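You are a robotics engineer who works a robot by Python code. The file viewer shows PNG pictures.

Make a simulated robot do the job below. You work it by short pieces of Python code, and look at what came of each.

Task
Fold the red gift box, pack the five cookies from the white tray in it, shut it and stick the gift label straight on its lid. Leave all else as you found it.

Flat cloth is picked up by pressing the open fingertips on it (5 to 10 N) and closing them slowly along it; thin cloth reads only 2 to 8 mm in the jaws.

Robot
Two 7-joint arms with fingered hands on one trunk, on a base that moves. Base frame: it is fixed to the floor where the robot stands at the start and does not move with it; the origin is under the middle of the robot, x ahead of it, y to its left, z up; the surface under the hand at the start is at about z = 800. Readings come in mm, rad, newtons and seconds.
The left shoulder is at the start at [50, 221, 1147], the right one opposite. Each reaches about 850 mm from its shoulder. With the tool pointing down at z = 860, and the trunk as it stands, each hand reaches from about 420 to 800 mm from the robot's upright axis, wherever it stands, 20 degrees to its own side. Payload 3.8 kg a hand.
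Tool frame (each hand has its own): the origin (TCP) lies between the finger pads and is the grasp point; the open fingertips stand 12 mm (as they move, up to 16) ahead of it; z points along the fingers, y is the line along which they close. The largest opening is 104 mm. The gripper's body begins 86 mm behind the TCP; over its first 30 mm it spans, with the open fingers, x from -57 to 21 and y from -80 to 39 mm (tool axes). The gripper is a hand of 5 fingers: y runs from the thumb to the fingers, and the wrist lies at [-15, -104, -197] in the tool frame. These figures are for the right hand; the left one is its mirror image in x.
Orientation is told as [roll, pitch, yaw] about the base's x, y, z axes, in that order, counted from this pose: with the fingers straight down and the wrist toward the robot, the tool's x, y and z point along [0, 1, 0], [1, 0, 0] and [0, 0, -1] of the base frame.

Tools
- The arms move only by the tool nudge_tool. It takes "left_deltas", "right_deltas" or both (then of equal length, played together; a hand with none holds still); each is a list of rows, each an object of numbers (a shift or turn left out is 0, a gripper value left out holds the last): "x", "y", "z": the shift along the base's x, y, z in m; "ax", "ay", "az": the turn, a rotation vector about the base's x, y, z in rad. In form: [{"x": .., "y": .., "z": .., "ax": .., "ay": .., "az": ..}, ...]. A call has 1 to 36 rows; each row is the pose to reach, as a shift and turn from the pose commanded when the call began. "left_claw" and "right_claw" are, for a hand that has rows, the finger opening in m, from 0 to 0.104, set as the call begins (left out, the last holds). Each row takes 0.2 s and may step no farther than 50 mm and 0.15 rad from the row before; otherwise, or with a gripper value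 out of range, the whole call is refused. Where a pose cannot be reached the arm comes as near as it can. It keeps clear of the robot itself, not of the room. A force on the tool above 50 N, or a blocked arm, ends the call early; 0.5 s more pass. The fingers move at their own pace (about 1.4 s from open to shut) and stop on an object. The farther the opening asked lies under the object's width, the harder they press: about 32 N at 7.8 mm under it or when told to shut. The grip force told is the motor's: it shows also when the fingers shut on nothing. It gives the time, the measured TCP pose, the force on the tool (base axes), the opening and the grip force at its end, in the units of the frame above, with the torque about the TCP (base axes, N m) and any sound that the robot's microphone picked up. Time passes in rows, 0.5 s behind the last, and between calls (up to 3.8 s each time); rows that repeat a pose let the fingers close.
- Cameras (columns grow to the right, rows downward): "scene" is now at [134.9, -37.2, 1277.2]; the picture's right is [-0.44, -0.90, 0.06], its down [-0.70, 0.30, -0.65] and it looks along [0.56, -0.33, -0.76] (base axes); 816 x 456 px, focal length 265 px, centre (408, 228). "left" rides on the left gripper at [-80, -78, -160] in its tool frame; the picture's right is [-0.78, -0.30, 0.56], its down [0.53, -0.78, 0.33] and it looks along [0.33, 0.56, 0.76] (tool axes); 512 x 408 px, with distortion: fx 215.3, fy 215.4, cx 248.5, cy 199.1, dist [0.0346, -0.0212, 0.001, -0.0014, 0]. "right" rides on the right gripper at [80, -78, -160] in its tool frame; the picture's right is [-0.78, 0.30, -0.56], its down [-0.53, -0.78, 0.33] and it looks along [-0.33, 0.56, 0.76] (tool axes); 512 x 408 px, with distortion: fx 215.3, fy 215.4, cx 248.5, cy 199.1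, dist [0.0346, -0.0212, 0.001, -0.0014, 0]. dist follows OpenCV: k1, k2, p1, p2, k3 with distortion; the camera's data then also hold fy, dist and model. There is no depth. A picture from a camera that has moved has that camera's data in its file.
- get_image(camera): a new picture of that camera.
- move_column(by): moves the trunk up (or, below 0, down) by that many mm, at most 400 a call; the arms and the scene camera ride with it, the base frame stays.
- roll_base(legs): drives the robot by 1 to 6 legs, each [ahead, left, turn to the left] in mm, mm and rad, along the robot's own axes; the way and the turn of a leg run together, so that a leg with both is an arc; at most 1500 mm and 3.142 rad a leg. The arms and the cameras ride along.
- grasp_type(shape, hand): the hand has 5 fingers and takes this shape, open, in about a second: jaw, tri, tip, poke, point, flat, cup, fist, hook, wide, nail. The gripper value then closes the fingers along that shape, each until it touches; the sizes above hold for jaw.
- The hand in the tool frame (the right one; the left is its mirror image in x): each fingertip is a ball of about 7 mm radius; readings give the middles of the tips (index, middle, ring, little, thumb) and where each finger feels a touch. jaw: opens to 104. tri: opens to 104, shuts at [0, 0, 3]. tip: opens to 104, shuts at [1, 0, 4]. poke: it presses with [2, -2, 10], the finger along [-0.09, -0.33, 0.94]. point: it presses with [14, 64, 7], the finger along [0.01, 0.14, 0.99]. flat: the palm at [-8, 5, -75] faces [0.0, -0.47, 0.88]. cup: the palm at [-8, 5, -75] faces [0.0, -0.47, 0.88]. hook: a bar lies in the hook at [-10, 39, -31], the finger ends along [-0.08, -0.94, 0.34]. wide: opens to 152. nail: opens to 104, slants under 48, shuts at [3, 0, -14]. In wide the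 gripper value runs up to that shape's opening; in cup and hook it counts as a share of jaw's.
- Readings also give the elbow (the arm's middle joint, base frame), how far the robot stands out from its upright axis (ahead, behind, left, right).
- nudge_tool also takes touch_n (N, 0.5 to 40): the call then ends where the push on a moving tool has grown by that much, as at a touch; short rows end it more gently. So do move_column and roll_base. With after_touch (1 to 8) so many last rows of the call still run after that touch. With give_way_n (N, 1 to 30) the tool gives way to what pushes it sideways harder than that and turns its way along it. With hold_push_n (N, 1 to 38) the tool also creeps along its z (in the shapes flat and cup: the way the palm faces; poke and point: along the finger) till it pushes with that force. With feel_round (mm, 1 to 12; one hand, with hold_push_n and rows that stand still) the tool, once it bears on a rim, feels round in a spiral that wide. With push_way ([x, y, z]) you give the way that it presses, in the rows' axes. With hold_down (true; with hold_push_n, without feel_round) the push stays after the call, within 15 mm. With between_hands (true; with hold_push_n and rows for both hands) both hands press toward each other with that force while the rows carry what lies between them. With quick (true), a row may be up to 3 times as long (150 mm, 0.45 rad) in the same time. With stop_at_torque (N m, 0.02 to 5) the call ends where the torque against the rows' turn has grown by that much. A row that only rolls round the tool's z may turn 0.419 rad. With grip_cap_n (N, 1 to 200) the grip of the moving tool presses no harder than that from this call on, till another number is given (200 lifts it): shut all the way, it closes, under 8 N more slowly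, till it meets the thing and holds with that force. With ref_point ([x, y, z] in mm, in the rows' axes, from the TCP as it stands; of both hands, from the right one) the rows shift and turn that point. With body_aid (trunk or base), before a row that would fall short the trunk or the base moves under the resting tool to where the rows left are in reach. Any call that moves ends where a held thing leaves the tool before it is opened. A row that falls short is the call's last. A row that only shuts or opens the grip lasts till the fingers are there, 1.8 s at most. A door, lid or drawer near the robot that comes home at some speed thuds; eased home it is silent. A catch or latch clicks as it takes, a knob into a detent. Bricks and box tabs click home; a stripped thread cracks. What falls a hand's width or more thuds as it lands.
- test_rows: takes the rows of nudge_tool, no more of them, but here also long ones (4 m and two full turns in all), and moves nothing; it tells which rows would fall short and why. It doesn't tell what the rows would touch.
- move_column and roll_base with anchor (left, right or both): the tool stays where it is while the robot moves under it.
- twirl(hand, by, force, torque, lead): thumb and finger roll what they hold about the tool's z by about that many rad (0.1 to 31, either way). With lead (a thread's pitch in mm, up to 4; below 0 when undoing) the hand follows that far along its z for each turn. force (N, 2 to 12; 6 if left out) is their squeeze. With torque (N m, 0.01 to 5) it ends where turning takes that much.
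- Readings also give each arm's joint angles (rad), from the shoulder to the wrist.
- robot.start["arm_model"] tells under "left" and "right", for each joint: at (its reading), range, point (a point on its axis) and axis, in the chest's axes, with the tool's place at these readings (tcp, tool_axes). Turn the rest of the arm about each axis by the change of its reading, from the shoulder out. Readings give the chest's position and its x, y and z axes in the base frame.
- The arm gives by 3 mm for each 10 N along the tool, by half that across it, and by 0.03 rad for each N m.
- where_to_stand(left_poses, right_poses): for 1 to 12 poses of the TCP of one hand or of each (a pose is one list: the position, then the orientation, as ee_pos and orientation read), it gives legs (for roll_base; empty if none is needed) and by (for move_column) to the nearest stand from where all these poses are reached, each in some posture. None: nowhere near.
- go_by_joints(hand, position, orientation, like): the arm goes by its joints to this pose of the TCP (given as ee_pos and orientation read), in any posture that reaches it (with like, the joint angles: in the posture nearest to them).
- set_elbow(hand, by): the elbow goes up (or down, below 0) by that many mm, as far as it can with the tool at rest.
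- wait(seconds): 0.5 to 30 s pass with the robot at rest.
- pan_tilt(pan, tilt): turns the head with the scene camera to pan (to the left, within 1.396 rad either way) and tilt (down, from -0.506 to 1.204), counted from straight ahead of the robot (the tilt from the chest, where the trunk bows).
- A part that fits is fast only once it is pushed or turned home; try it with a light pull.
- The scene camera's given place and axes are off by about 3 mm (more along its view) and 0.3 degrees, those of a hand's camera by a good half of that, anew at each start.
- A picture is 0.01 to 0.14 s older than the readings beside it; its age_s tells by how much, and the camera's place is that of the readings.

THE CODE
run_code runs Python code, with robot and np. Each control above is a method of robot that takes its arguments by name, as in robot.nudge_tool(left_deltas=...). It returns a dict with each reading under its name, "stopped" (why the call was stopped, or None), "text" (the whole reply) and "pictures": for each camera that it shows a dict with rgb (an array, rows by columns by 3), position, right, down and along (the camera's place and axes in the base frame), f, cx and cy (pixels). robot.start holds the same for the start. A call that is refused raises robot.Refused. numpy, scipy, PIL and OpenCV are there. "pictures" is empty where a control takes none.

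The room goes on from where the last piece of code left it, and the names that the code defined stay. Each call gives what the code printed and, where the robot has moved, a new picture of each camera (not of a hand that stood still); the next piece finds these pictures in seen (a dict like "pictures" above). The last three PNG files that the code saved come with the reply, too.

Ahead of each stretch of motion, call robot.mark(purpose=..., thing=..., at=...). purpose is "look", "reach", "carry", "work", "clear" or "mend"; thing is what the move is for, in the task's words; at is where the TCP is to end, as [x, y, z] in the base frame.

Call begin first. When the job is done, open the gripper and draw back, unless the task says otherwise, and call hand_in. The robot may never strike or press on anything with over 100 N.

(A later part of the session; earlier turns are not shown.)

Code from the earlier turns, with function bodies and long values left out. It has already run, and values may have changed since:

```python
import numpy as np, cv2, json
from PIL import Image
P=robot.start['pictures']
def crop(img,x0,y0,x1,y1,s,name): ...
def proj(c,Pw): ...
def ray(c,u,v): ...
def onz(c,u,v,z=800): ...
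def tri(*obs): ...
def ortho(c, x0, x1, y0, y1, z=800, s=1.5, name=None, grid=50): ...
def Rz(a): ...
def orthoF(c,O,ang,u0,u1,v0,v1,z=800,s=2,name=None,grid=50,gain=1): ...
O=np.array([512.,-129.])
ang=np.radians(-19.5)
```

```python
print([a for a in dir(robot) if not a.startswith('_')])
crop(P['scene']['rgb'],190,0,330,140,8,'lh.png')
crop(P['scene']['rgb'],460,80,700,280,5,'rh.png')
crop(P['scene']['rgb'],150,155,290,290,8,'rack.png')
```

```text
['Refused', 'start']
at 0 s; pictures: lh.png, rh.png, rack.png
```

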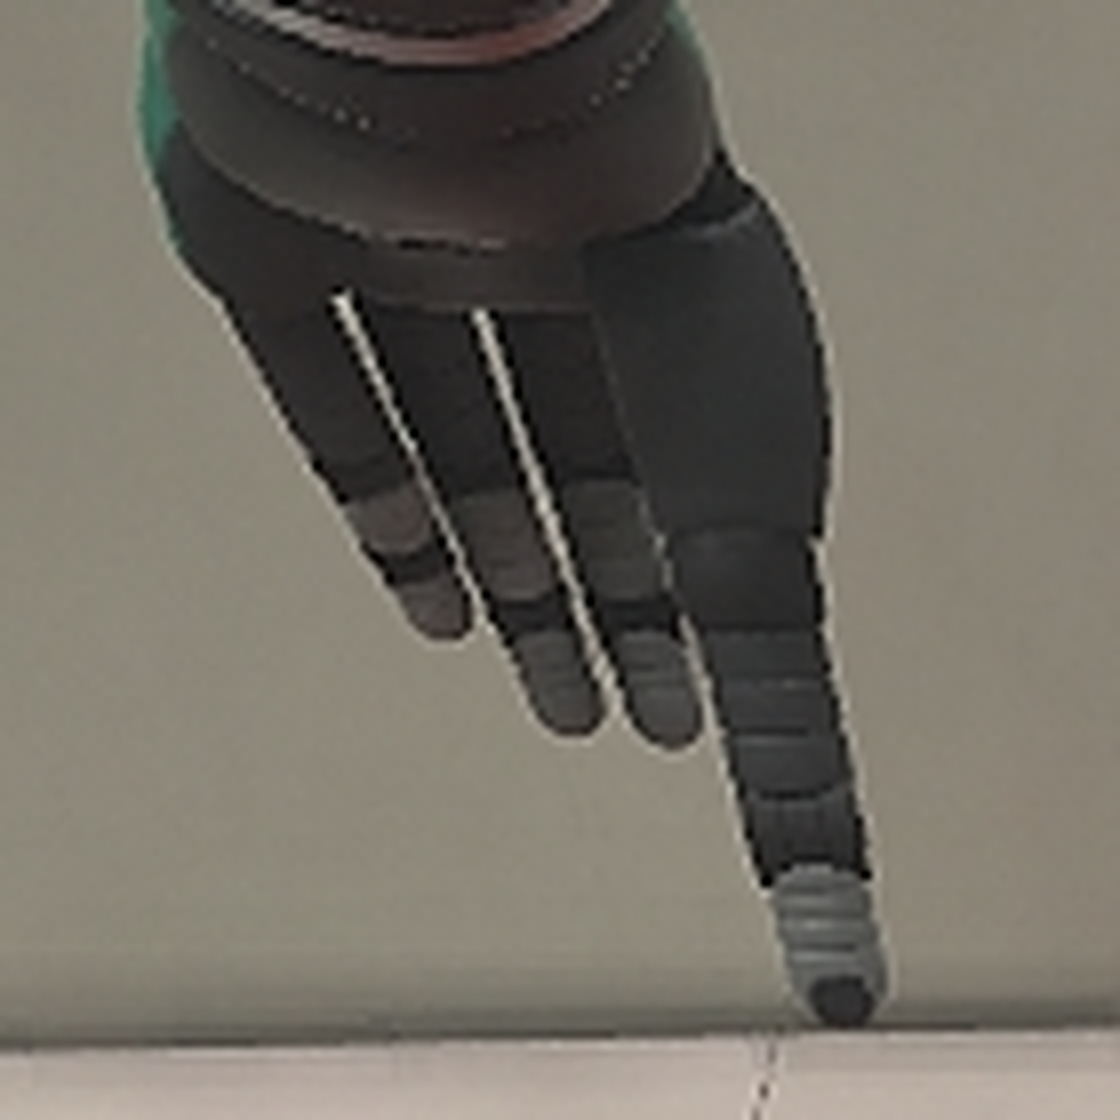

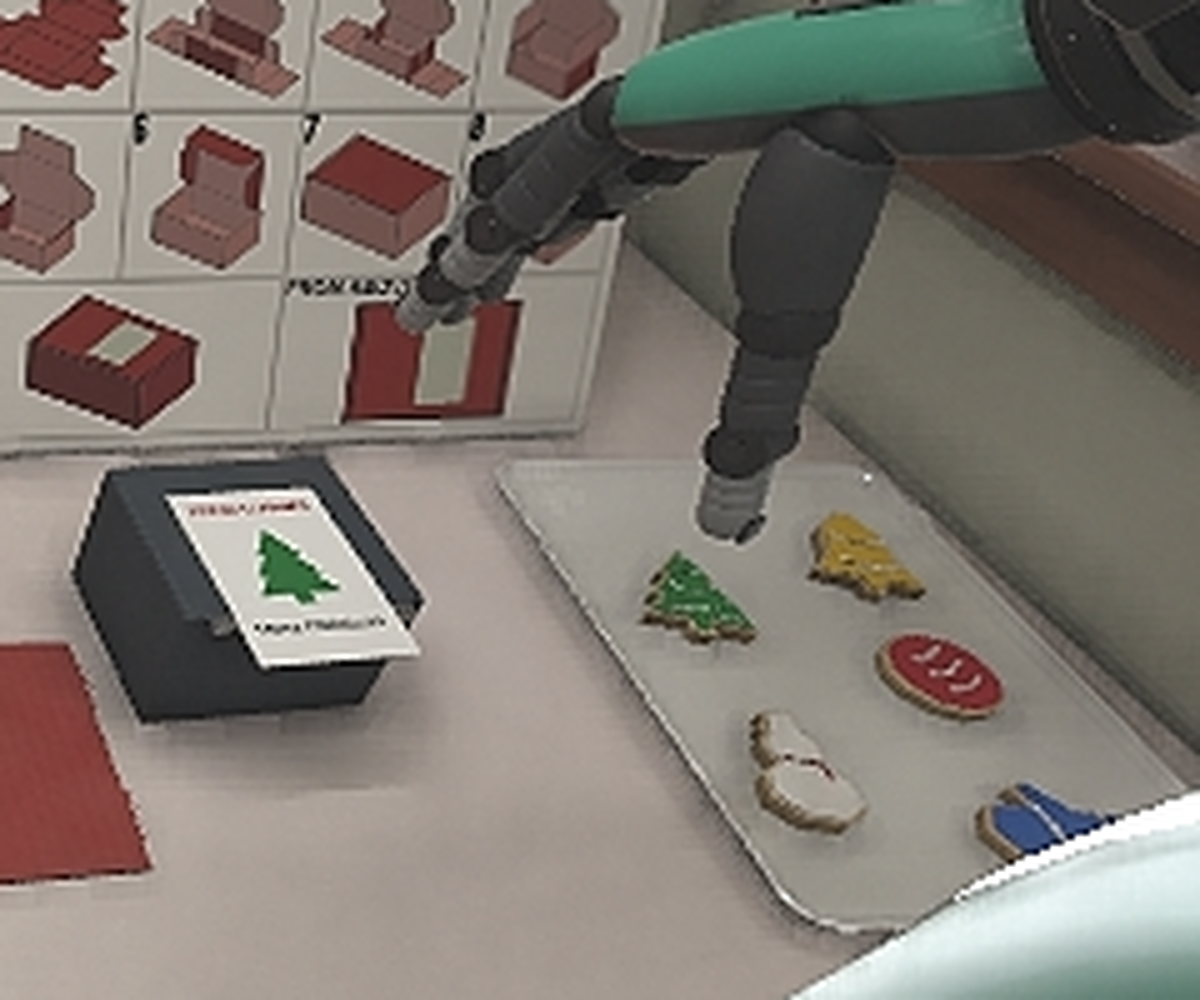

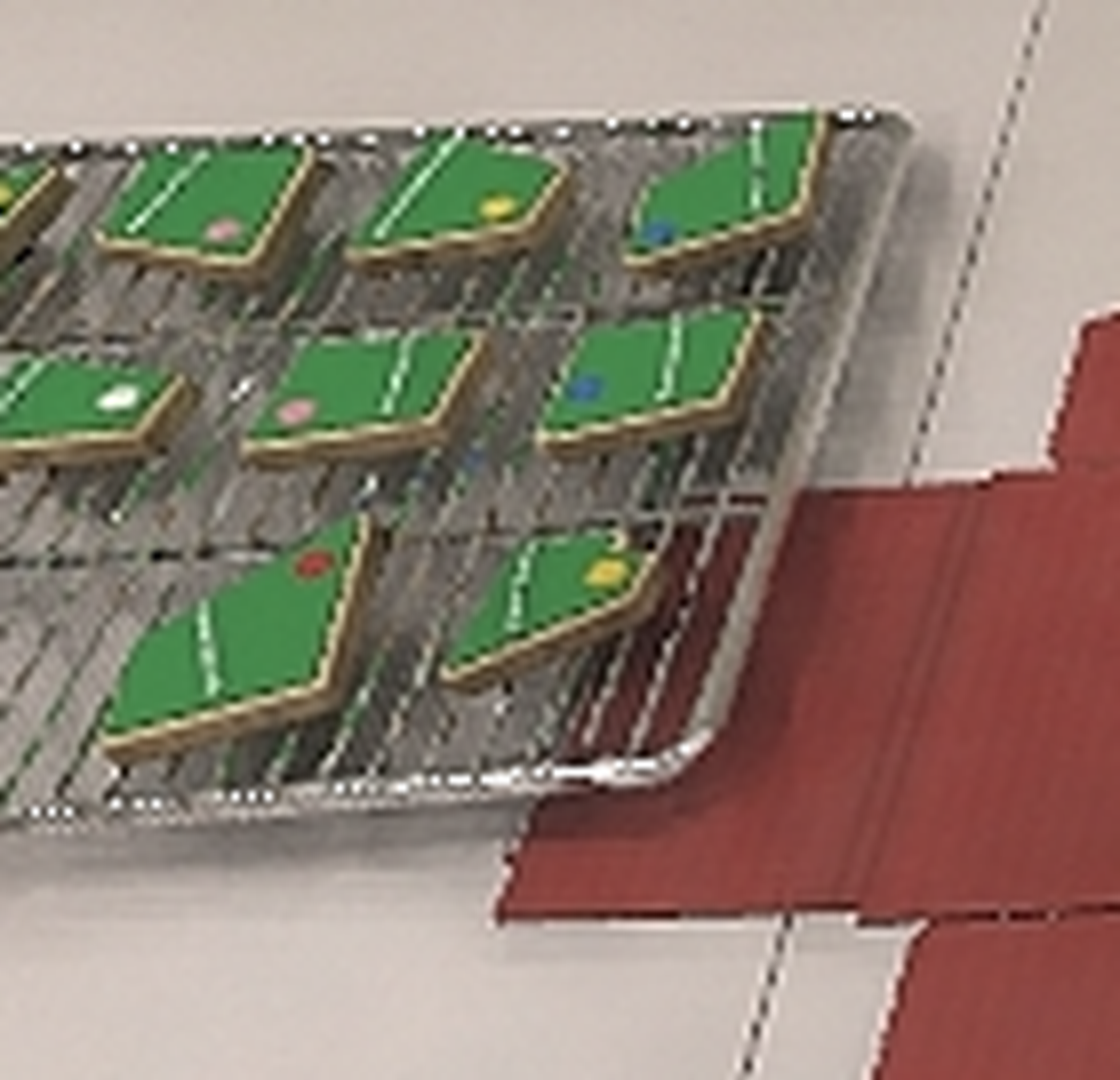

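```python
def sheet(items,name):
    ims=[np.array(Image.fromarray(np.clip(img[y0:y1,x0:x1].astype(float)*g,0,255).astype(np.uint8)).resize(((x1-x0)*s,(y1-y0)*s),Image.BICUBIC)) for img,x0,y0,x1,y1,s,g in items]
    H=max(i.shape[0] for i in ims)
    Image.fromarray(np.hstack([np.pad(i,((0,H-i.shape[0]),(0,4),(0,0))) for i in ims])).save(name)
S2={k:robot.get_image(camera=k)['pictures'][k] for k in ['scene','left','right']}
sheet([(P['right']['rgb'],195,280,245,330,12,1.8),(P['left']['rgb'],250,285,300,335,12,1.8)],'t1.png')
sheet([(P['scene']['rgb'],590,160,625,195,16,1.5),(P['scene']['rgb'],278,100,313,135,16,1.5)],'t2.png')
sheet([(P['right']['rgb'],240,150,310,210,9,2),(P['scene']['rgb'],530,100,590,155,10,1.6)],'t3.png')
```

```text
at 0 s; pictures: t1.png, t2.png, t3.png
```

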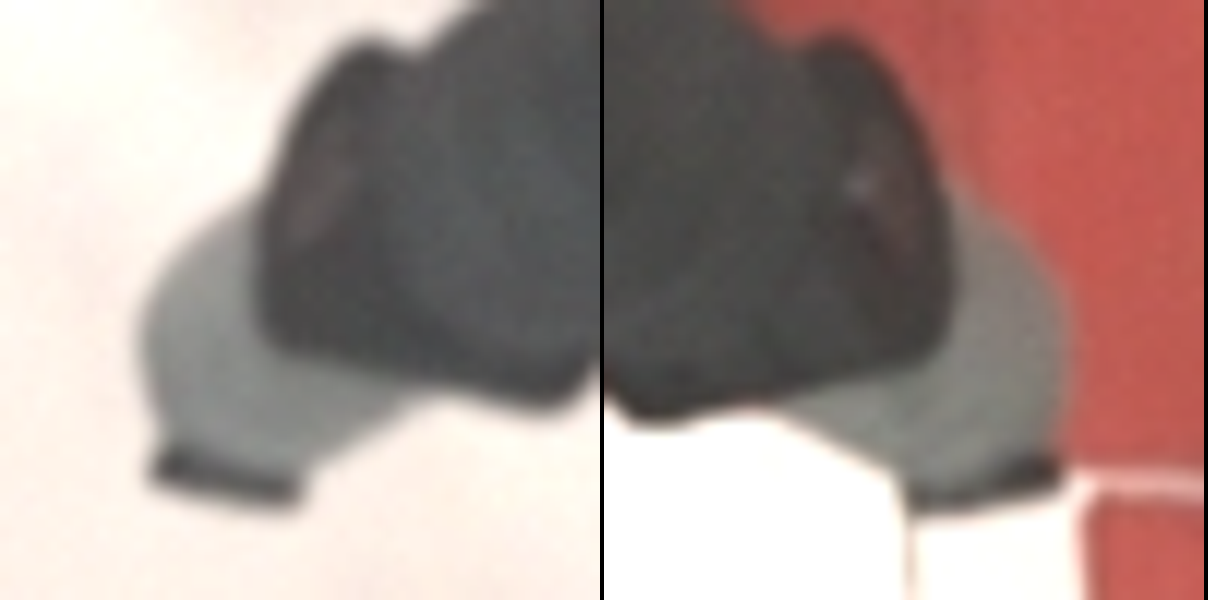

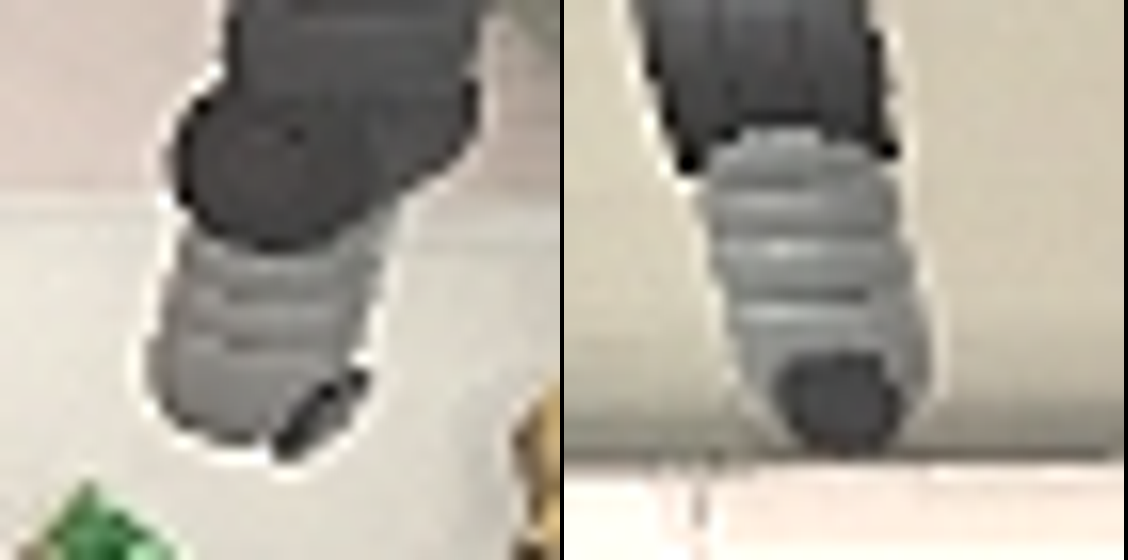

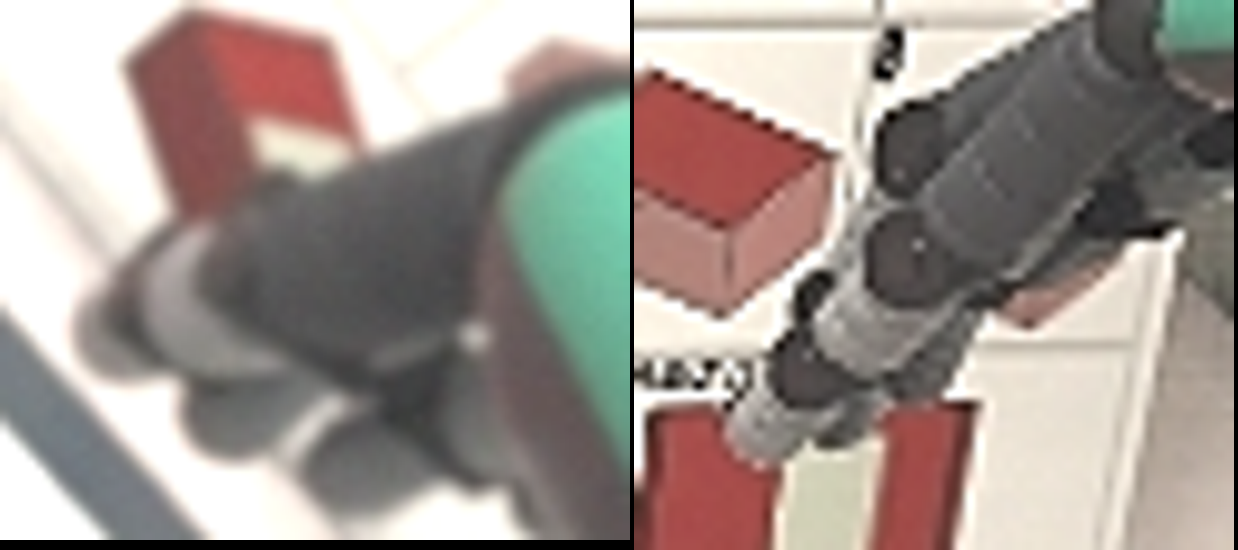

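```python
from scipy.spatial.transform import Rotation as Rot
R0=np.array([[0,1,0],[1,0,0],[0,0,-1.]]).T
def Rof(o): return Rot.from_euler('xyz',o).as_matrix()@R0
def oriof(R): return Rot.from_matrix(R@R0.T).as_euler('xyz')
st=robot.start
pR=np.array(st['right_ee_pos']);RR=Rof(st['right_orientation'])
def ontoolx(c,u,v,x,p,R):
    o,d=ray(c,u,v);o=R.T@(o-p);d=R.T@d
    return o+d*(x-o[0])/d[0]
c=P['scene']
def cp(px,py): return 460+px/5-.5,80+py/5-.5
for n,(px,py,x) in dict(itip=(414,315,6),iDIP=(432,283,7),iPIP=(484,228,8),iMCP=(600,108,10),ttip=(730,515,0),tIP=(745,450,0),tMCP=(782,330,0),tCMC=(835,150,0),palmtop=(800,15,10),wristtop=(1030,0,0),wristbot=(1150,143,0),palmbot=(950,155,10)).items():
    print(n,ontoolx(c,*cp(px,py),x,pR,RR).round(1))
print(proj(c,pR+RR@np.array(st['right_fingertips'][4])),cp(730,515),proj(c,pR+RR@np.array(st['right_fingertips'][0])),cp(414,315))
# slots: table height
def cen(img,u,v,r=6):
    a=img[int(v)-r:int(v)+r+1,int(u)-r:int(u)+r+1,1].astype(float);a=np.clip(a-np.median(a)-8,0,None)
    Y,X=np.mgrid[-r:r+1,-r:r+1];return int(u)+(a*X).sum()/a.sum(),int(v)+(a*Y).sum()/a.sum()
def B2W(u,v,z=800): return np.array([*(O+Rz(ang)[:2,:2]@np.array([u,v])),z])
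for u,v in [(41,113),(-41,113),(41,-113),(-41,-113)]:
    obs=[]
    for k in P:
        uv=proj(P[k],B2W(u,v))
        if 12<uv[0]<P[k]['rgb'].shape[1]-12 and 12<uv[1]<400: obs.append((P[k],*cen(P[k]['rgb'],*uv,r=11)))
    print(u,v,[x.round(1) if hasattr(x,'round') else np.round(x,1) for x in tri(*obs)])
sheet([(P['right']['rgb'],175,165,285,275,7,1.6),(P['scene']['rgb'],465,160,555,235,8,1.2)],'t1.png')
```

```text
itip [ 6.  59.2  1. ]
iDIP [  7.   57.9 -12. ]
iPIP [  8.   49.3 -36. ]
iMCP [ 10.   32.6 -80.9]
ttip [  0.  -60.5  -1.7]
tIP [  0.  -52.6 -19.3]
tMCP [  0.  -40.9 -51.1]
tCMC [  0.  -24.8 -93.3]
palmtop [  10.    -2.9 -118.7]
wristtop [   0.   -41.6 -134.8]
wristbot [   0.   -80.  -119.8]
palmbot [  10.   -51.9 -105.9]
[603.62798925 183.61607498] (605.5, 182.5) [542.4872571 144.0157272] (542.3, 142.5)
41 113 [array([586.4, -38.5, 805.3]), array([0.7, 1.4, 1.2])]
-41 113 [array([511.3, -11.3, 804.7]), array([0.6, 0.6])]
41 -113 [array([ 510.4, -247.5,  808. ]), array([1.3, 2.3, 1.1])]
-41 -113 [array([ 435. , -220.2,  806.1]), array([0.5, 1.3, 0.9])]
at 0 s; pictures: t1.png
```

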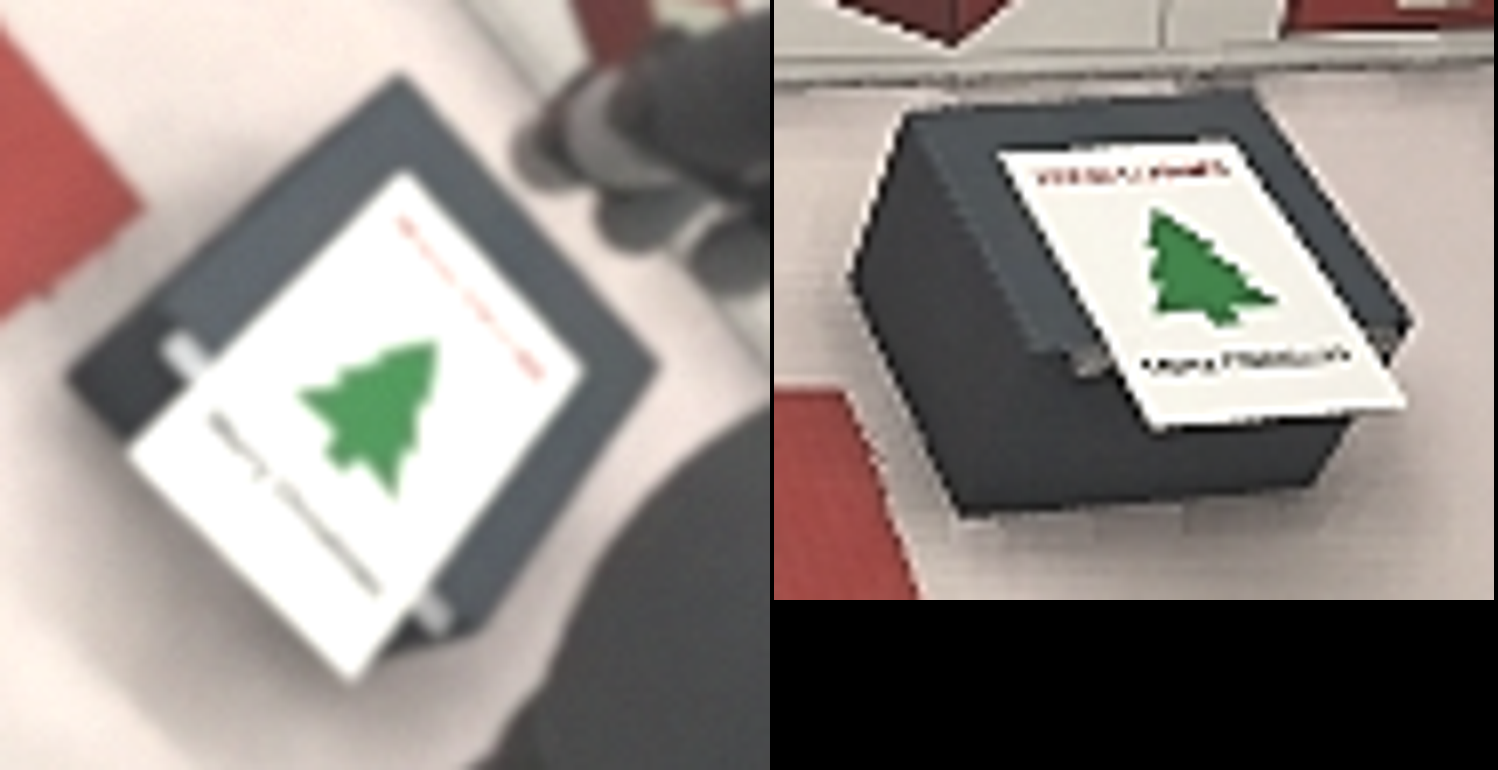

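```python
def W2B(p): 
    q=Rz(-ang)[:2,:2]@(np.asarray(p)[:2]-O); return np.array([*q,p[2]])
rc=lambda x,y:(P['right'],175+x/7-.5,165+y/7-.5)
sc=lambda x,y:(P['scene'],465+(x-774)/8-.5,160+y/8-.5)
LAB=[]
for n,a,b in [('TL',(405,172),(1000,152)),('TR',(583,372),(1232,143)),('BR',(352,685),(1407,406)),('BL',(128,455),(1155,428)),('dTL',(400,72),(905,113)),('dTR',(662,367),(1250,90)),('dBLtop',(160,305),(1035,350)),('dBLbot',(65,378),(962,518))]:
    p,e=tri(rc(*a),sc(*b));print(n,p.round(1),W2B(p).round(1),np.round(e,1));LAB.append(p)
print([np.linalg.norm(LAB[i]-LAB[(i+1)%4]).round(1) for i in range(4)])
for n,a,b in [('cardTL',(332.5,52),(449,51)),('cardTR',(439.5,206),(597.5,54)),('cardBL',(228,148),(445,171))]:
    p,e=tri((P['right'],*a),(P['scene'],*b));print(n,p.round(1),W2B(p).round(1),np.round(e,1))
# table edge
for uv in [(20,356),(233,332),(400,311),(585,288)]:
    pass
g=P['scene']['rgb'][...,1].astype(float)
E=[]
for u in range(30,580,20):
    v0=int(358-(u)*0.119); col=g[v0-10:v0+10,u]; d=col[:-1]-col[1:]; i=np.argmax(d); 
    w=np.clip(d[max(i-1,0):i+2],0,None); ii=(w*np.arange(max(i-1,0),max(i-1,0)+len(w))).sum()/w.sum()
    E.append(onz(P['scene'],u,v0-10+ii+.5,803))
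E=np.array(E);m=np.polyfit(E[:,1],E[:,0],1);print(m,np.degrees(np.arctan(m[0])),np.abs(np.polyval(m,E[:,1])-E[:,0]).round(0))
ortho(P['scene'],50,600,-1100,-400,z=808,s=2,name='o1.png')
ortho(P['right'],50,600,-1100,-400,z=808,s=2,name='o2.png');
```

```text
TL [ 487.4 -464.2  884.9] [  88.7 -324.2  884.9] [0.8 0.8]
TR [ 464.4 -535.   885.3] [  90.6 -398.6  885.3] [0.2 0.2]
BR [ 358.5 -504.5  882.7] [ -19.3 -405.2  882.7] [0.3 0.3]
BL [ 380.  -433.2  882.2] [ -22.9 -330.8  882.2] [0.1 0.1]
dTL [ 517.5 -452.   881.3] [ 113.  -302.6  881.3] [0.7 0.7]
dTR [ 482.2 -559.3  885. ] [ 115.5 -415.6  885. ] [1. 1.]
dBLtop [ 417.7 -423.8  880.1] [   9.5 -309.3  880.1] [0.6 0.6]
dBLbot [ 418.2 -423.7  810. ] [  10.  -309.1  810. ] [0.2 0.2]
[np.float64(74.5), np.float64(110.2), np.float64(74.5), np.float64(111.8)]
cardTL [ 779.  -481.6 1066.5] [ 369.4 -243.3 1066.5] [1.5 1.5]
cardTR [ 635.  -857.5 1072.9] [ 359.1 -645.7 1072.9] [3.3 3.3]
cardBL [ 635.7 -433.3  811.2] [ 218.2 -245.6  811.2] [0.2 0.2]
[3.14772874e-01 3.57885285e+02] 17.472587866207185 [0. 0. 0. 0. 0. 0. 0. 0. 0. 0. 0. 0. 0. 0. 0. 0. 0. 0. 0. 0. 1. 1. 0. 0.
 0. 0. 0. 0.]
at 0 s; pictures: o1.png, o2.png
```

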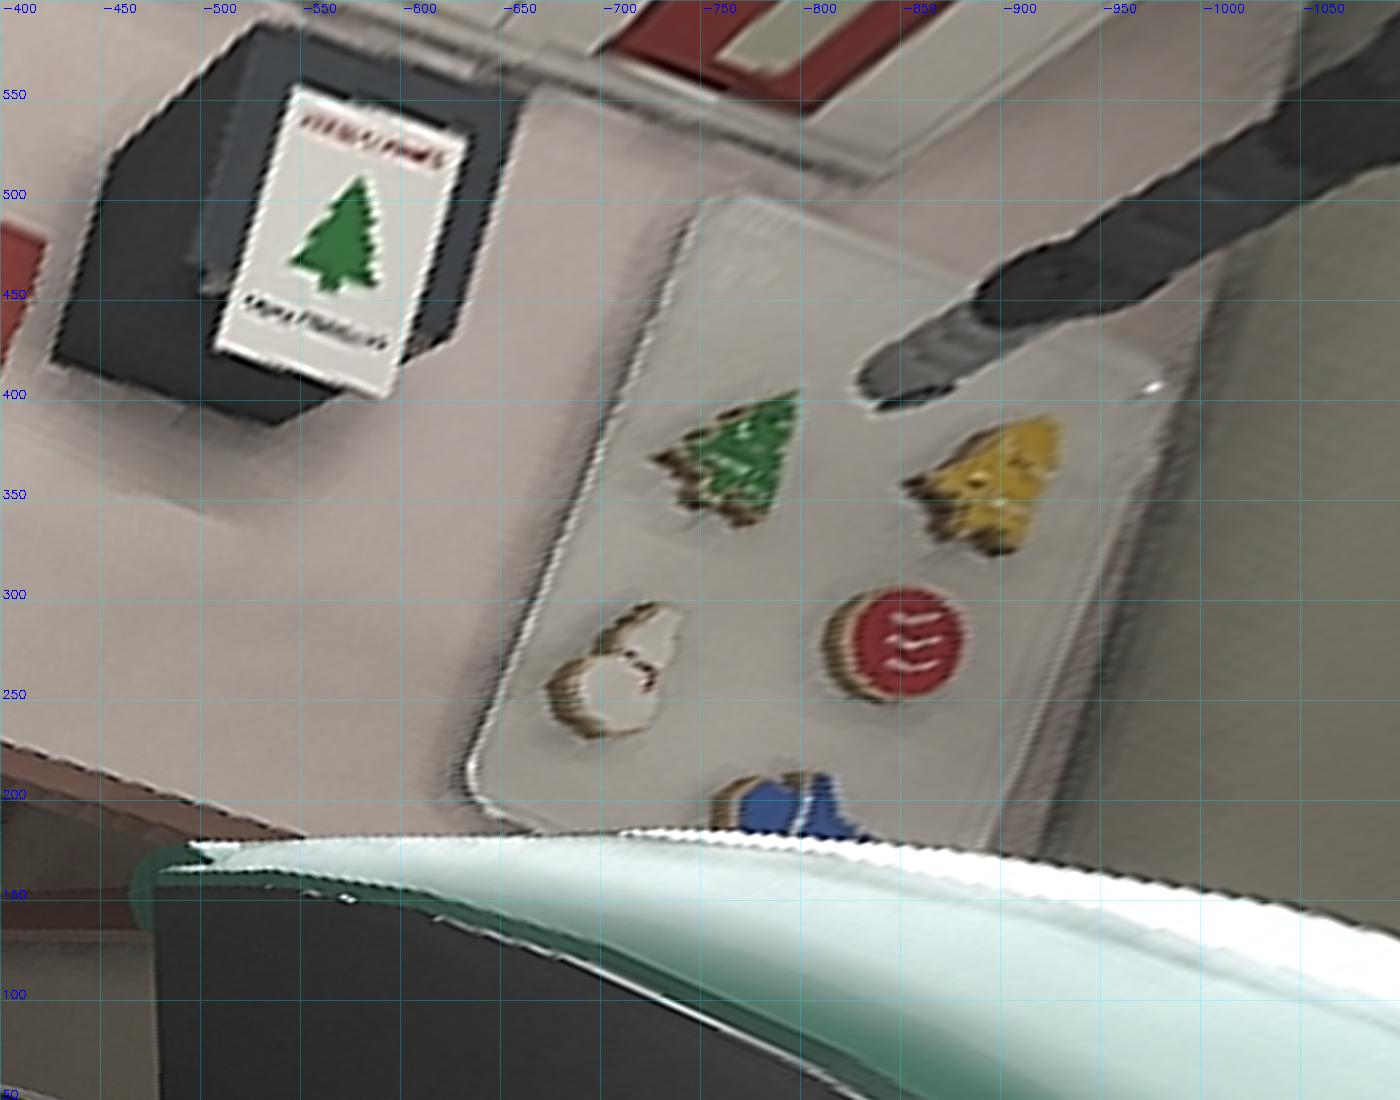

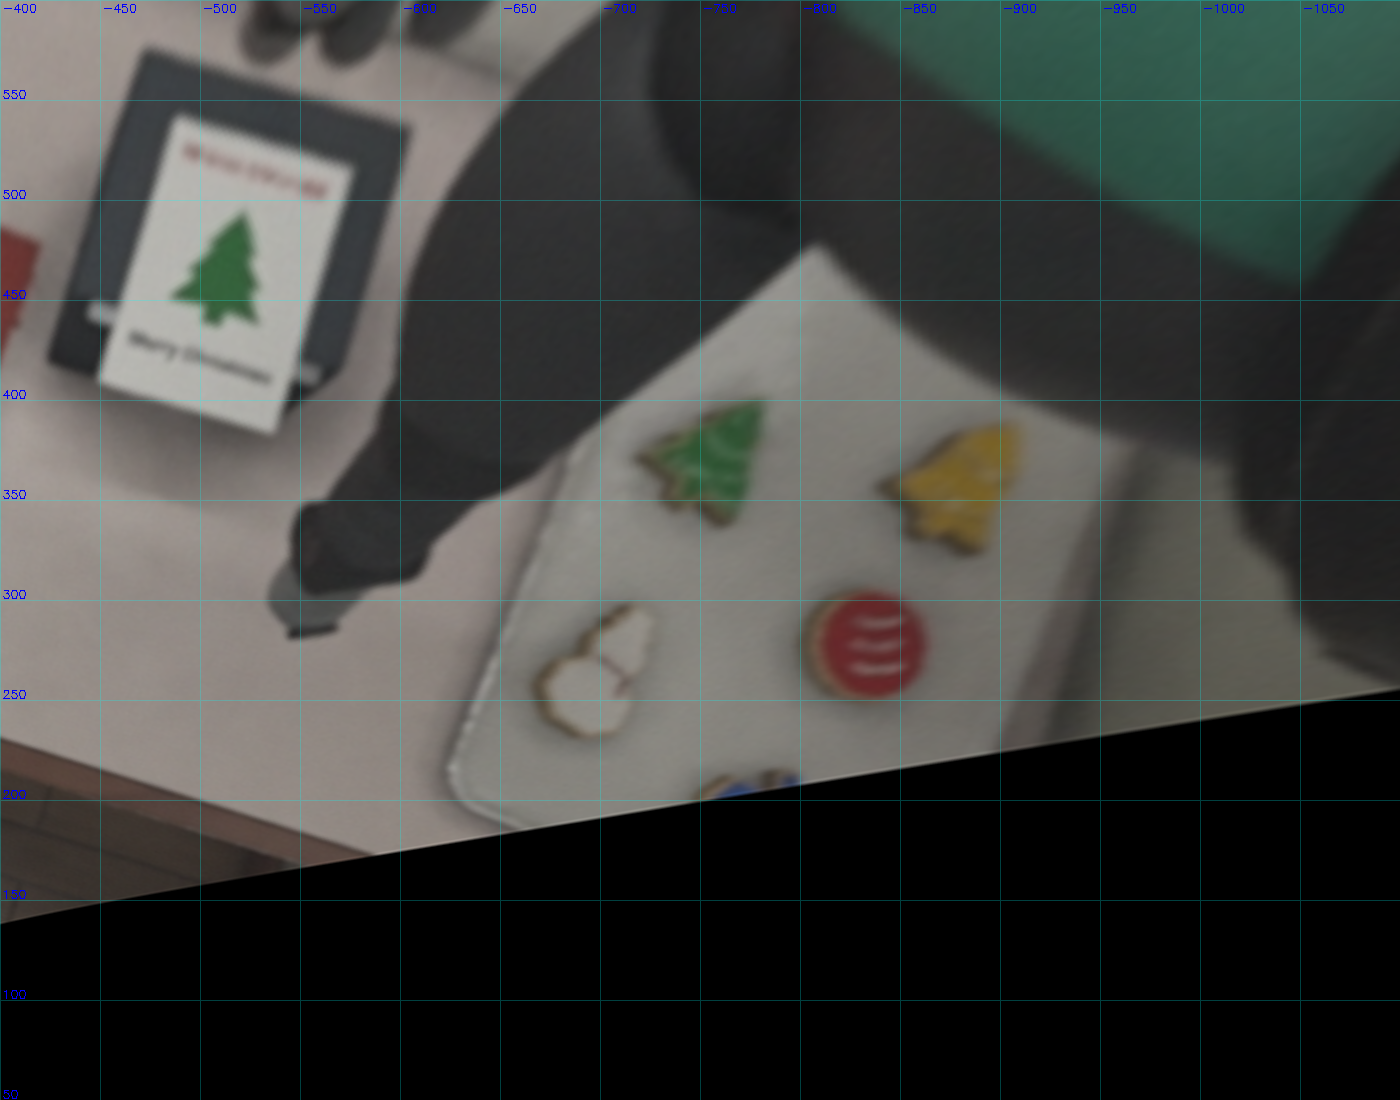

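```python
from scipy.spatial.transform import Slerp
from scipy.interpolate import PchipInterpolator
D=np.radians
A=lambda *x: np.array(x,float)
def RX(a): return Rot.from_rotvec([D(a),0,0]).as_matrix()
def RY(a): return Rot.from_rotvec([0,D(a),0]).as_matrix()
def RZ(a): return Rot.from_rotvec([0,0,D(a)]).as_matrix()
class Fr:
    def __init__(s,o,deg,R=None): s.o=np.array(o,float); s.deg=deg; s.R=RZ(deg) if R is None else R
    def w(s,p): return np.asarray(p,float)@s.R.T+s.o
    def l(s,p): return (np.asarray(p,float)-s.o)@s.R
TA=-17.47
TF=Fr([341.4*np.cos(D(TA)),341.4*np.sin(D(TA)),802],TA)   # table frame: origin on the edge
last=dict(robot.start)
def upd(r):
    for k,v in r.items():
        if k!='pictures': last[k]=v
    return r
def pose(h): return np.array(last[h+'_ee_pos'],float),Rof(last[h+'_orientation'])
def tips(h): return np.array(last[h+'_fingertips'],float)
def mir(h,p):
    p=np.array(p,float)
    if h=='left': p[...,0]*=-1
    return p
# arm model
AM=robot.start['arm_model']
def fk(h,q):
    m=AM[h];R=np.eye(3);t=np.zeros(3);pts=[];axs=[]
    for i in range(7):
        a=np.array(m['axis'][i]);p=np.array(m['point'][i]);a/=np.linalg.norm(a)
        pts.append(R@p+t);axs.append(R@a)
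        Ri=Rot.from_rotvec(a*(q[i]-m['at'][i])).as_matrix()
        t=R@(p-Ri@p)+t;R=R@Ri
    return R@np.array(m['tcp'])+t,R@np.array(m['tool_axes']).T,np.array(pts),np.array(axs)
def chest(): return np.array(last['chest position'],float),np.array(last['chest axes'],float).T
def ik(h,p,R,q0,ch=None,it=60):
    cp_,cR=ch or chest();pl=cR.T@(p-cp_);Rl=cR.T@R;q=np.array(q0,float);rg=np.array(AM[h]['range']);mid=rg.mean(1);hw=(rg[:,1]-rg[:,0])/2
    for k in range(it):
        pp,RR_,pts,axs=fk(h,q)
        e=np.r_[(pl-pp)/300,Rot.from_matrix(Rl@RR_.T).as_rotvec()]
        if np.abs(e).max()<1e-3 and k>3: break
        J=np.vstack([np.cross(axs,pp-pts).T/300,axs.T]);Jp=J.T@np.linalg.inv(J@J.T+1e-3*np.eye(6))
        dq=Jp@e+(np.eye(7)-Jp@J)@(-0.08*((q-mid)/hw)**5)
        q=np.clip(q+dq*min(1,.3/np.abs(dq).max()),rg[:,0]+.02,rg[:,1]-.02)
    return q,np.linalg.norm(e[:3])*300,np.linalg.norm(e[3:]),pts@cR.T+cp_
# hand model (right hand, tool frame)
MCP=A([10,33,-81],[-10,36,-84],[-29,32,-84],[-47,26,-88]);CMC=A(0,-25,-93)
OPEN=A([6,59,3],[-11,59,4],[-28,60,0],[-43,57,-19],[0,-60,2]);SHUT=A([6,7,4],[-11,7,4],[-27,8,0],[-42,10,-12],[0,-8,3])
def jaw(w): return SHUT+(OPEN-SHUT)*w/104
def two(a,b,l1,l2,sg):
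    d=b-a;n=np.linalg.norm(d);e=d/n;n=min(n,l1+l2-.01);x=(l1*l1-l2*l2+n*n)/(2*n);y=np.sqrt(max(l1*l1-x*x,0))
    pr=np.cross(e,[1,0,0]);pr/=np.linalg.norm(pr);return a+e*x+pr*y*sg
def handballs(h,T):
    caps=[]
    for i in range(4):
        l1,l2=[(48,40),(50,44),(49,43),(43,37)][i];j=two(MCP[i],T[i],l1,l2,1);caps+=[(MCP[i],j,10,9),(j,T[i],8.5,7),(MCP[i],A(-15+(MCP[i][0]+18)*.6,-45,-120),12,15)]
    j=two(CMC,T[4],45,58,-1);caps+=[(CMC,j,17,12),(j,T[4],10,7.5),(A(-15,-58,-130),A(-15,-104,-197),30,38),(A(80,-78,-160),A(85,-88,-175),18,22)]
    out=[]
    for k,(a,b,r1,r2) in enumerate(caps):
        n=max(2,int(np.linalg.norm(b-a)/6))
        for s in np.linspace(0,1,n): out.append([*(a+(b-a)*s),r1+(r2-r1)*s,k])
    out=np.array(out)
    if h=='left': out[:,0]*=-1
    return out
def wballs(h,T,p,R):
    b=handballs(h,T).copy();b[:,:3]=b[:,:3]@R.T+p;return b
# box model: hinge angles in degrees
def boxpanels(a):
    g=lambda k:a.get(k,0);Pn={}
    def add(n,o,R,pts): Pn[n]=np.array([o+R@A(x,y,0) for x,y in pts])
    z=A(0,0,1);I=np.eye(3)
    add('base',z,I,[(-78,-118),(78,-118),(78,118),(-78,118)])
    for n,sg in (('front',-1),('back',1)):
        o=z+A(sg*78,0,0);R=RY(-sg*g(n));add(n,o,R,[(0,-116),(sg*82,-116),(sg*82,116),(0,116)])
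        for m,sv in (('L',1),('R',-1)):
            add(n+m,o+R@A(0,sv*116,0),R@RX(sv*g(n+m)),[(sg*2,0),(sg*80,0),(sg*77,sv*50),(sg*64,sv*73),(sg*3,sv*73)])
        if sg==1:
            o2=o+R@A(83,0,0);R2=R@RY(-g('lid'));add('lid',o2,R2,[(0,-109),(152,-109),(152,109),(0,109)])
            add('tuck',o2+R2@A(152,0,0),R2@RY(-g('tuck')),[(0,-103),(65,-103),(77,-90),(77,90),(65,103),(0,103)])
            for m,sv in (('L',1),('R',-1)):
                add('dust'+m,o2+R2@A(0,sv*109,0),R2@RX(sv*g('dust'+m)),[(2,0),(144,0),(118,sv*74),(68,sv*74),(38,sv*52),(14,sv*26)])
    for m,sv in (('L',1),('R',-1)):
        o=z+A(0,sv*118,0);R=RX(sv*g('side'+m));add('side'+m,o,R,[(-78,0),(78,0),(78,sv*84),(-78,sv*84)])
        o=o+R@A(0,sv*84,0);R=R@RX(sv*g('in'+m)/2);add('ridge'+m,o,R,[(-74,0),(74,0),(74,sv*6),(-74,sv*6)])
        o=o+R@A(0,sv*6,0);R=R@RX(sv*g('in'+m)/2);add('in'+m,o,R,[(-74,0),(74,0),(70,sv*82),(-70,sv*82)])
    return Pn
def pdist(X,poly):
    n=np.cross(poly[1]-poly[0],poly[2]-poly[1]);n/=np.linalg.norm(n);h=(X-poly[0])@n;ins=np.ones(len(X),bool);de=np.full(len(X),1e9)
    for a,b in zip(poly,np.roll(poly,-1,0)):
        e=b-a;ins&=(np.cross(e,X-a)@n>=0);t=np.clip((X-a)@e/(e@e),0,1);de=np.minimum(de,np.linalg.norm(X-a-t[:,None]*e,axis=1))
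    return np.where(ins,np.abs(h),de)
OBST={'disp':(A(190,-385,0),A(305,-268,85)),'label':(A(165,-372,75),A(280,-290,86)),'rack':(A(128,270,0),A(430,750,32)),'card':(A(400,-610,0),A(620,-200,275)),'table':(A(0,-830,-40),A(660,1500,0)),'rwall':(A(-900,-900,-800),A(700,-826,900))}
PART=['i1','i2','palm','m1','m2','palm','r1','r2','palm','l1','l2','palm','t1','t2','wrist','cam']
def clear(b,BF,a,thr=15):
    out={};X=BF.l(b[:,:3])
    for n,poly in boxpanels(a).items():
        d=pdist(X,poly)-b[:,3]-1;i=d.argmin()
        if d[i]<thr: out[n]=(round(float(d[i])),PART[int(b[i,4])])
    X=TF.l(b[:,:3])
    for n,(lo,hi) in OBST.items():
        d=np.linalg.norm(np.maximum(np.maximum(lo-X,X-hi),0),axis=1)-b[:,3];i=d.argmin()
        if d[i]<thr: out[n]=(round(float(d[i])),PART[int(b[i,4])])
    return out
def hh(b1,b2):
    d=np.linalg.norm(b1[:,None,:3]-b2[None,:,:3],axis=2)-b1[:,None,3]-b2[None,:,3];i,j=np.unravel_index(d.argmin(),d.shape)
    return round(float(d[i,j])),PART[int(b1[i,4])],PART[int(b2[j,4])]
def overlay(c,BF,a,box=None,s=3,balls=(),gain=1.2,only=None):
    x0,y0,x1,y1=box or (0,0,c['rgb'].shape[1],c['rgb'].shape[0])
    im=np.array(Image.fromarray(np.clip(c['rgb'][y0:y1,x0:x1]*float(gain),0,255).astype(np.uint8)).resize(((x1-x0)*s,(y1-y0)*s),Image.BICUBIC))
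    if a is not None:
      for n,poly in boxpanels(a).items():
        if only and n not in only: continue
        for p,q in zip(poly,np.roll(poly,-1,0)):
            W=BF.w(np.linspace(p,q,12));d=W-c['position'];W=W[d@c['along']>.4*np.linalg.norm(d,axis=1)]
            if len(W)>1: cv2.polylines(im,[((proj(c,W)+.5-[x0,y0])*s*16).astype(np.int32)],False,(0,255,255),1,cv2.LINE_AA,4)
    for b in balls:
        for x in b:
            z=(x[:3]-c['position'])@c['along']
            if z>40: cv2.circle(im,tuple(((proj(c,x[:3])+.5-[x0,y0])*s).astype(int).tolist()),int(x[3]*c['f']/z*s),(255,255,0),1)
    return im
def save(n,*ims):
    H=max(i.shape[0] for i in ims);Image.fromarray(np.hstack([np.pad(i,((0,H-i.shape[0]),(0,4),(0,0))) for i in ims])).save(n)
BF=Fr([511,-129.3,802],-19.5)
print(TF.l(BF.o),TF.l(np.array(LAB)).round(0))
save('t1.png',overlay(P['scene'],BF,{},(150,0,816,330),2,[wballs(h,jaw(104),*pose(h)) for h in('left','right')]))
save('t2.png',overlay(P['left'],BF,{},None,2),overlay(P['right'],BF,{},(0,0,300,408),2))
```

```text
[184.84643821  30.06952396   0.        ] [[ 263. -296.   83.]
 [ 262. -371.   83.]
 [ 152. -374.   81.]
 [ 151. -299.   80.]
 [ 288. -276.   79.]
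 [ 286. -389.   83.]
 [ 184. -279.   78.]
 [ 185. -279.    8.]]
at 0 s; pictures: t1.png, t2.png
```

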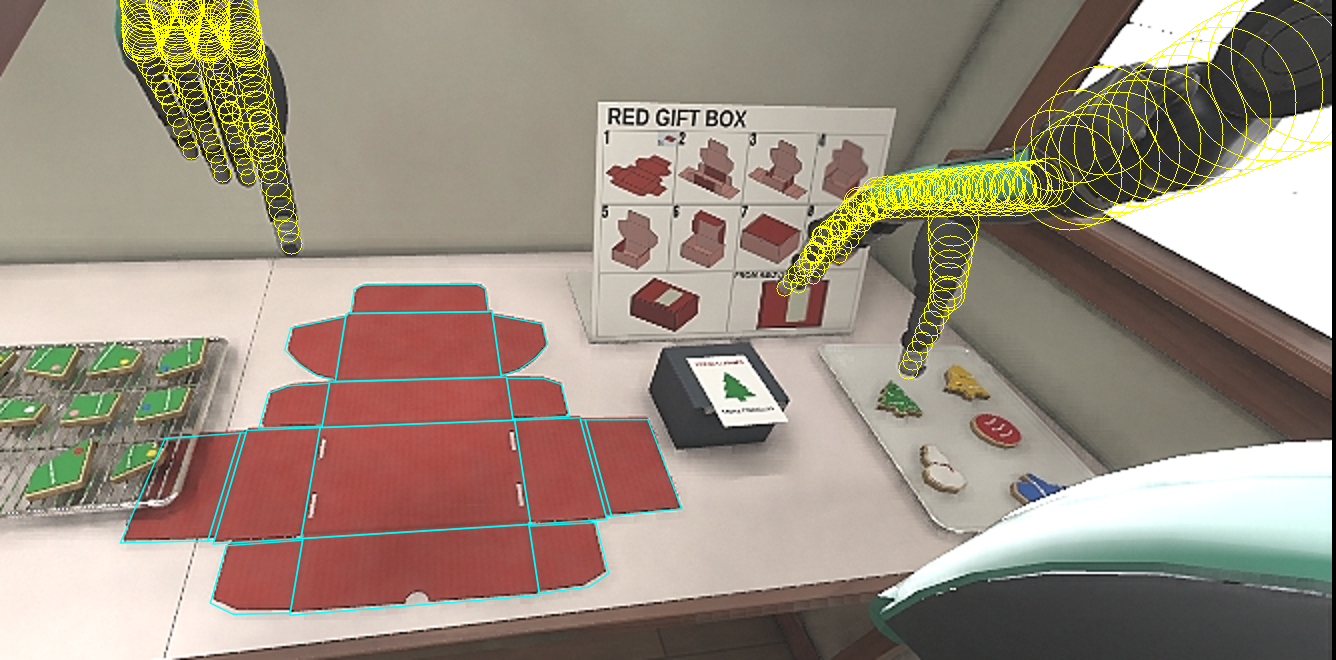

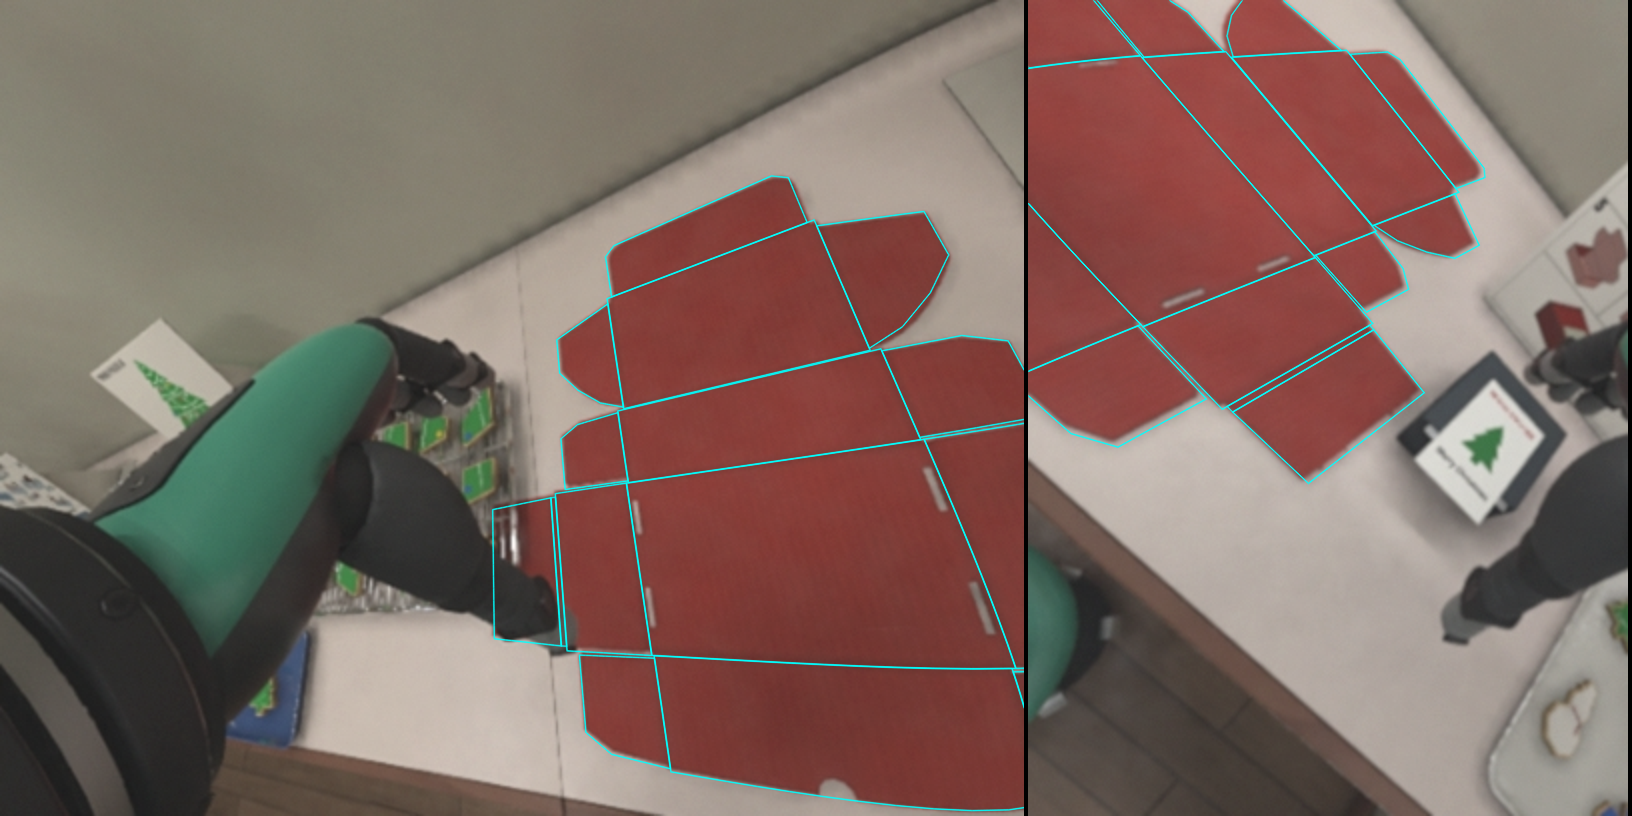

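```python
CMC=A(2,-22,-93)
def Hd(yaw=0,pitch=0,roll=0): return RZ(yaw)@RX(roll)@RY(-pitch)@R0
def TP(F,ref,pt,Rl):
    R=F.R@Rl; return F.w(pt)-R@np.asarray(ref,float),R
def chest_at(Dd,b,dz=0):
    R=TF.R;return TF.w([-Dd,b,0])*[1,1,0]+R@A(14,-1,1152.6+dz),R@np.array(robot.start['chest axes']).T
Q={h:np.array(last[h+'_joint angles']) for h in('left','right')}
def chk(h,p,R,T,BFx,a,ch,q,other=None,lab=''):
    q,e1,e2,pts=ik(h,p,R,q,ch)
    b=wballs(h,T,p,R);rg=np.array(AM[h]['range'])
    print(lab,h[0],'err %.0f %.2f'%(e1,e2),'q',q.round(1),'mg %.2f'%np.minimum(q-rg[:,0],rg[:,1]-q).min(),'elb',BFx.l(pts[3]).round(-1),clear(b,BFx,a),hh(b,other) if other is not None else '')
    return q,b
B1=Fr(TF.w([43,20,0]),TA)
for Dd,dz in [(520,0)]:
    ch=chest_at(Dd,20,dz);print(Dd,dz)
    q=Q['left']
    q,b=chk('left',*TP(BF,[0,0,11],[10,40,2],Hd(-60)),jaw(30),BF,{},ch,q,lab='drag0')
    q,bl=chk('left',*TP(B1,[0,0,11],[10,40,2],Hd(-60)),jaw(30),B1,{},ch,q,lab='drag1')
    q=Q['right']
    for th in [-10,30,60,90,115]:
        r=66;pt=A(-78-r*np.cos(D(th))-8*np.sin(D(th)),-60,1+r*np.sin(D(th))-8*np.cos(D(th)))
        q,b=chk('right',*TP(B1,OPEN[4],pt,Hd(15,55)),jaw(104),B1,{'front':max(th,0)},ch,q,bl,lab=f'front{th}')
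    for th,rl in [(10,0),(40,25),(70,50),(110,80)]:
        r=175;pt=A(78+r*np.cos(D(th))+8*np.sin(D(th)),-120,1+r*np.sin(D(th))-8*np.cos(D(th)))
        q,b=chk('right',*TP(B1,OPEN[0],pt,RY(-rl)@Hd(-90,-65)),jaw(104),B1,{'front':90,'back':th},ch,q,bl,lab=f'back{th}')
```

```text
520 0
drag0 l err 28 0.02 q [ 1.5 -0.1 -0.8  0.1  1.3 -1.  -1.2] mg 0.02 elb [-380.  180.  260.] {'base': (0, 'm2'), 'table': (2, 'm2')} 
drag1 l err 853 3.09 q [ 2.9 -0.4 -0.3  0.1  1.8 -2.  -3. ] mg 0.02 elb [-450.  100.  610.] {'base': (0, 'm2'), 'table': (2, 'm2')} 
front-10 r err 0 0.00 q [ 1.4  0.7 -2.3  2.1 -0.9 -1.5  2.1] mg 0.27 elb [-280. -390.  250.] {'front': (-7, 't2')} (86, 'i2', 'palm')
front30 r err 0 0.00 q [ 1.4  0.8 -2.2  2.2 -0.8 -1.5  2. ] mg 0.27 elb [-300. -410.  270.] {'front': (-6, 't2')} (86, 'i2', 'palm')
front60 r err 0 0.00 q [ 1.4  0.8 -2.1  2.3 -0.8 -1.4  2. ] mg 0.25 elb [-310. -420.  270.] {'front': (0, 't2')} (79, 'i2', 'palm')
front90 r err 0 0.00 q [ 1.4  0.8 -2.   2.2 -0.7 -1.3  2. ] mg 0.30 elb [-310. -420.  280.] {'front': (0, 't2')} (71, 'i2', 'palm')
front115 r err 0 0.00 q [ 1.4  0.8 -1.9  2.1 -0.7 -1.2  2. ] mg 0.39 elb [-310. -420.  270.] {'front': (0, 't2')} (61, 'i2', 'palm')
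back10 r err 121 0.06 q [ 1.6  0.  -1.2  0.1  1.6 -1.4  1.5] mg 0.03 elb [-220. -250.  290.] {'lid': (3, 'm2'), 'dustR': (-8, 'm2'), 'card': (4, 'cam')} (196, 't2', 'palm')
back40 r err 748 1.27 q [ 2.9 -0.4 -1.3  0.1  1.5 -1.6 -3. ] mg 0.02 elb [-430.  -90.  590.] {'lid': (3, 'm2'), 'dustR': (-7, 'm2')} (163, 't2', 'palm')
back70 r err 707 1.23 q [ 2.9 -0.4 -1.2  0.1  1.5 -1.5 -3. ] mg 0.02 elb [-430.  -90.  590.] {'lid': (2, 'm2'), 'dustR': (-8, 'm2')} (138, 't2', 'palm')
back110 r err 725 1.38 q [ 2.9 -0.4 -1.2  0.1  1.5 -1.4 -3. ] mg 0.02 elb [-430.  -90.  590.] {'lid': (2, 'm2'), 'dustR': (-8, 'm2')} (114, 't2', 'cam')
at 0 s; pictures: none, as the robot has not moved
```

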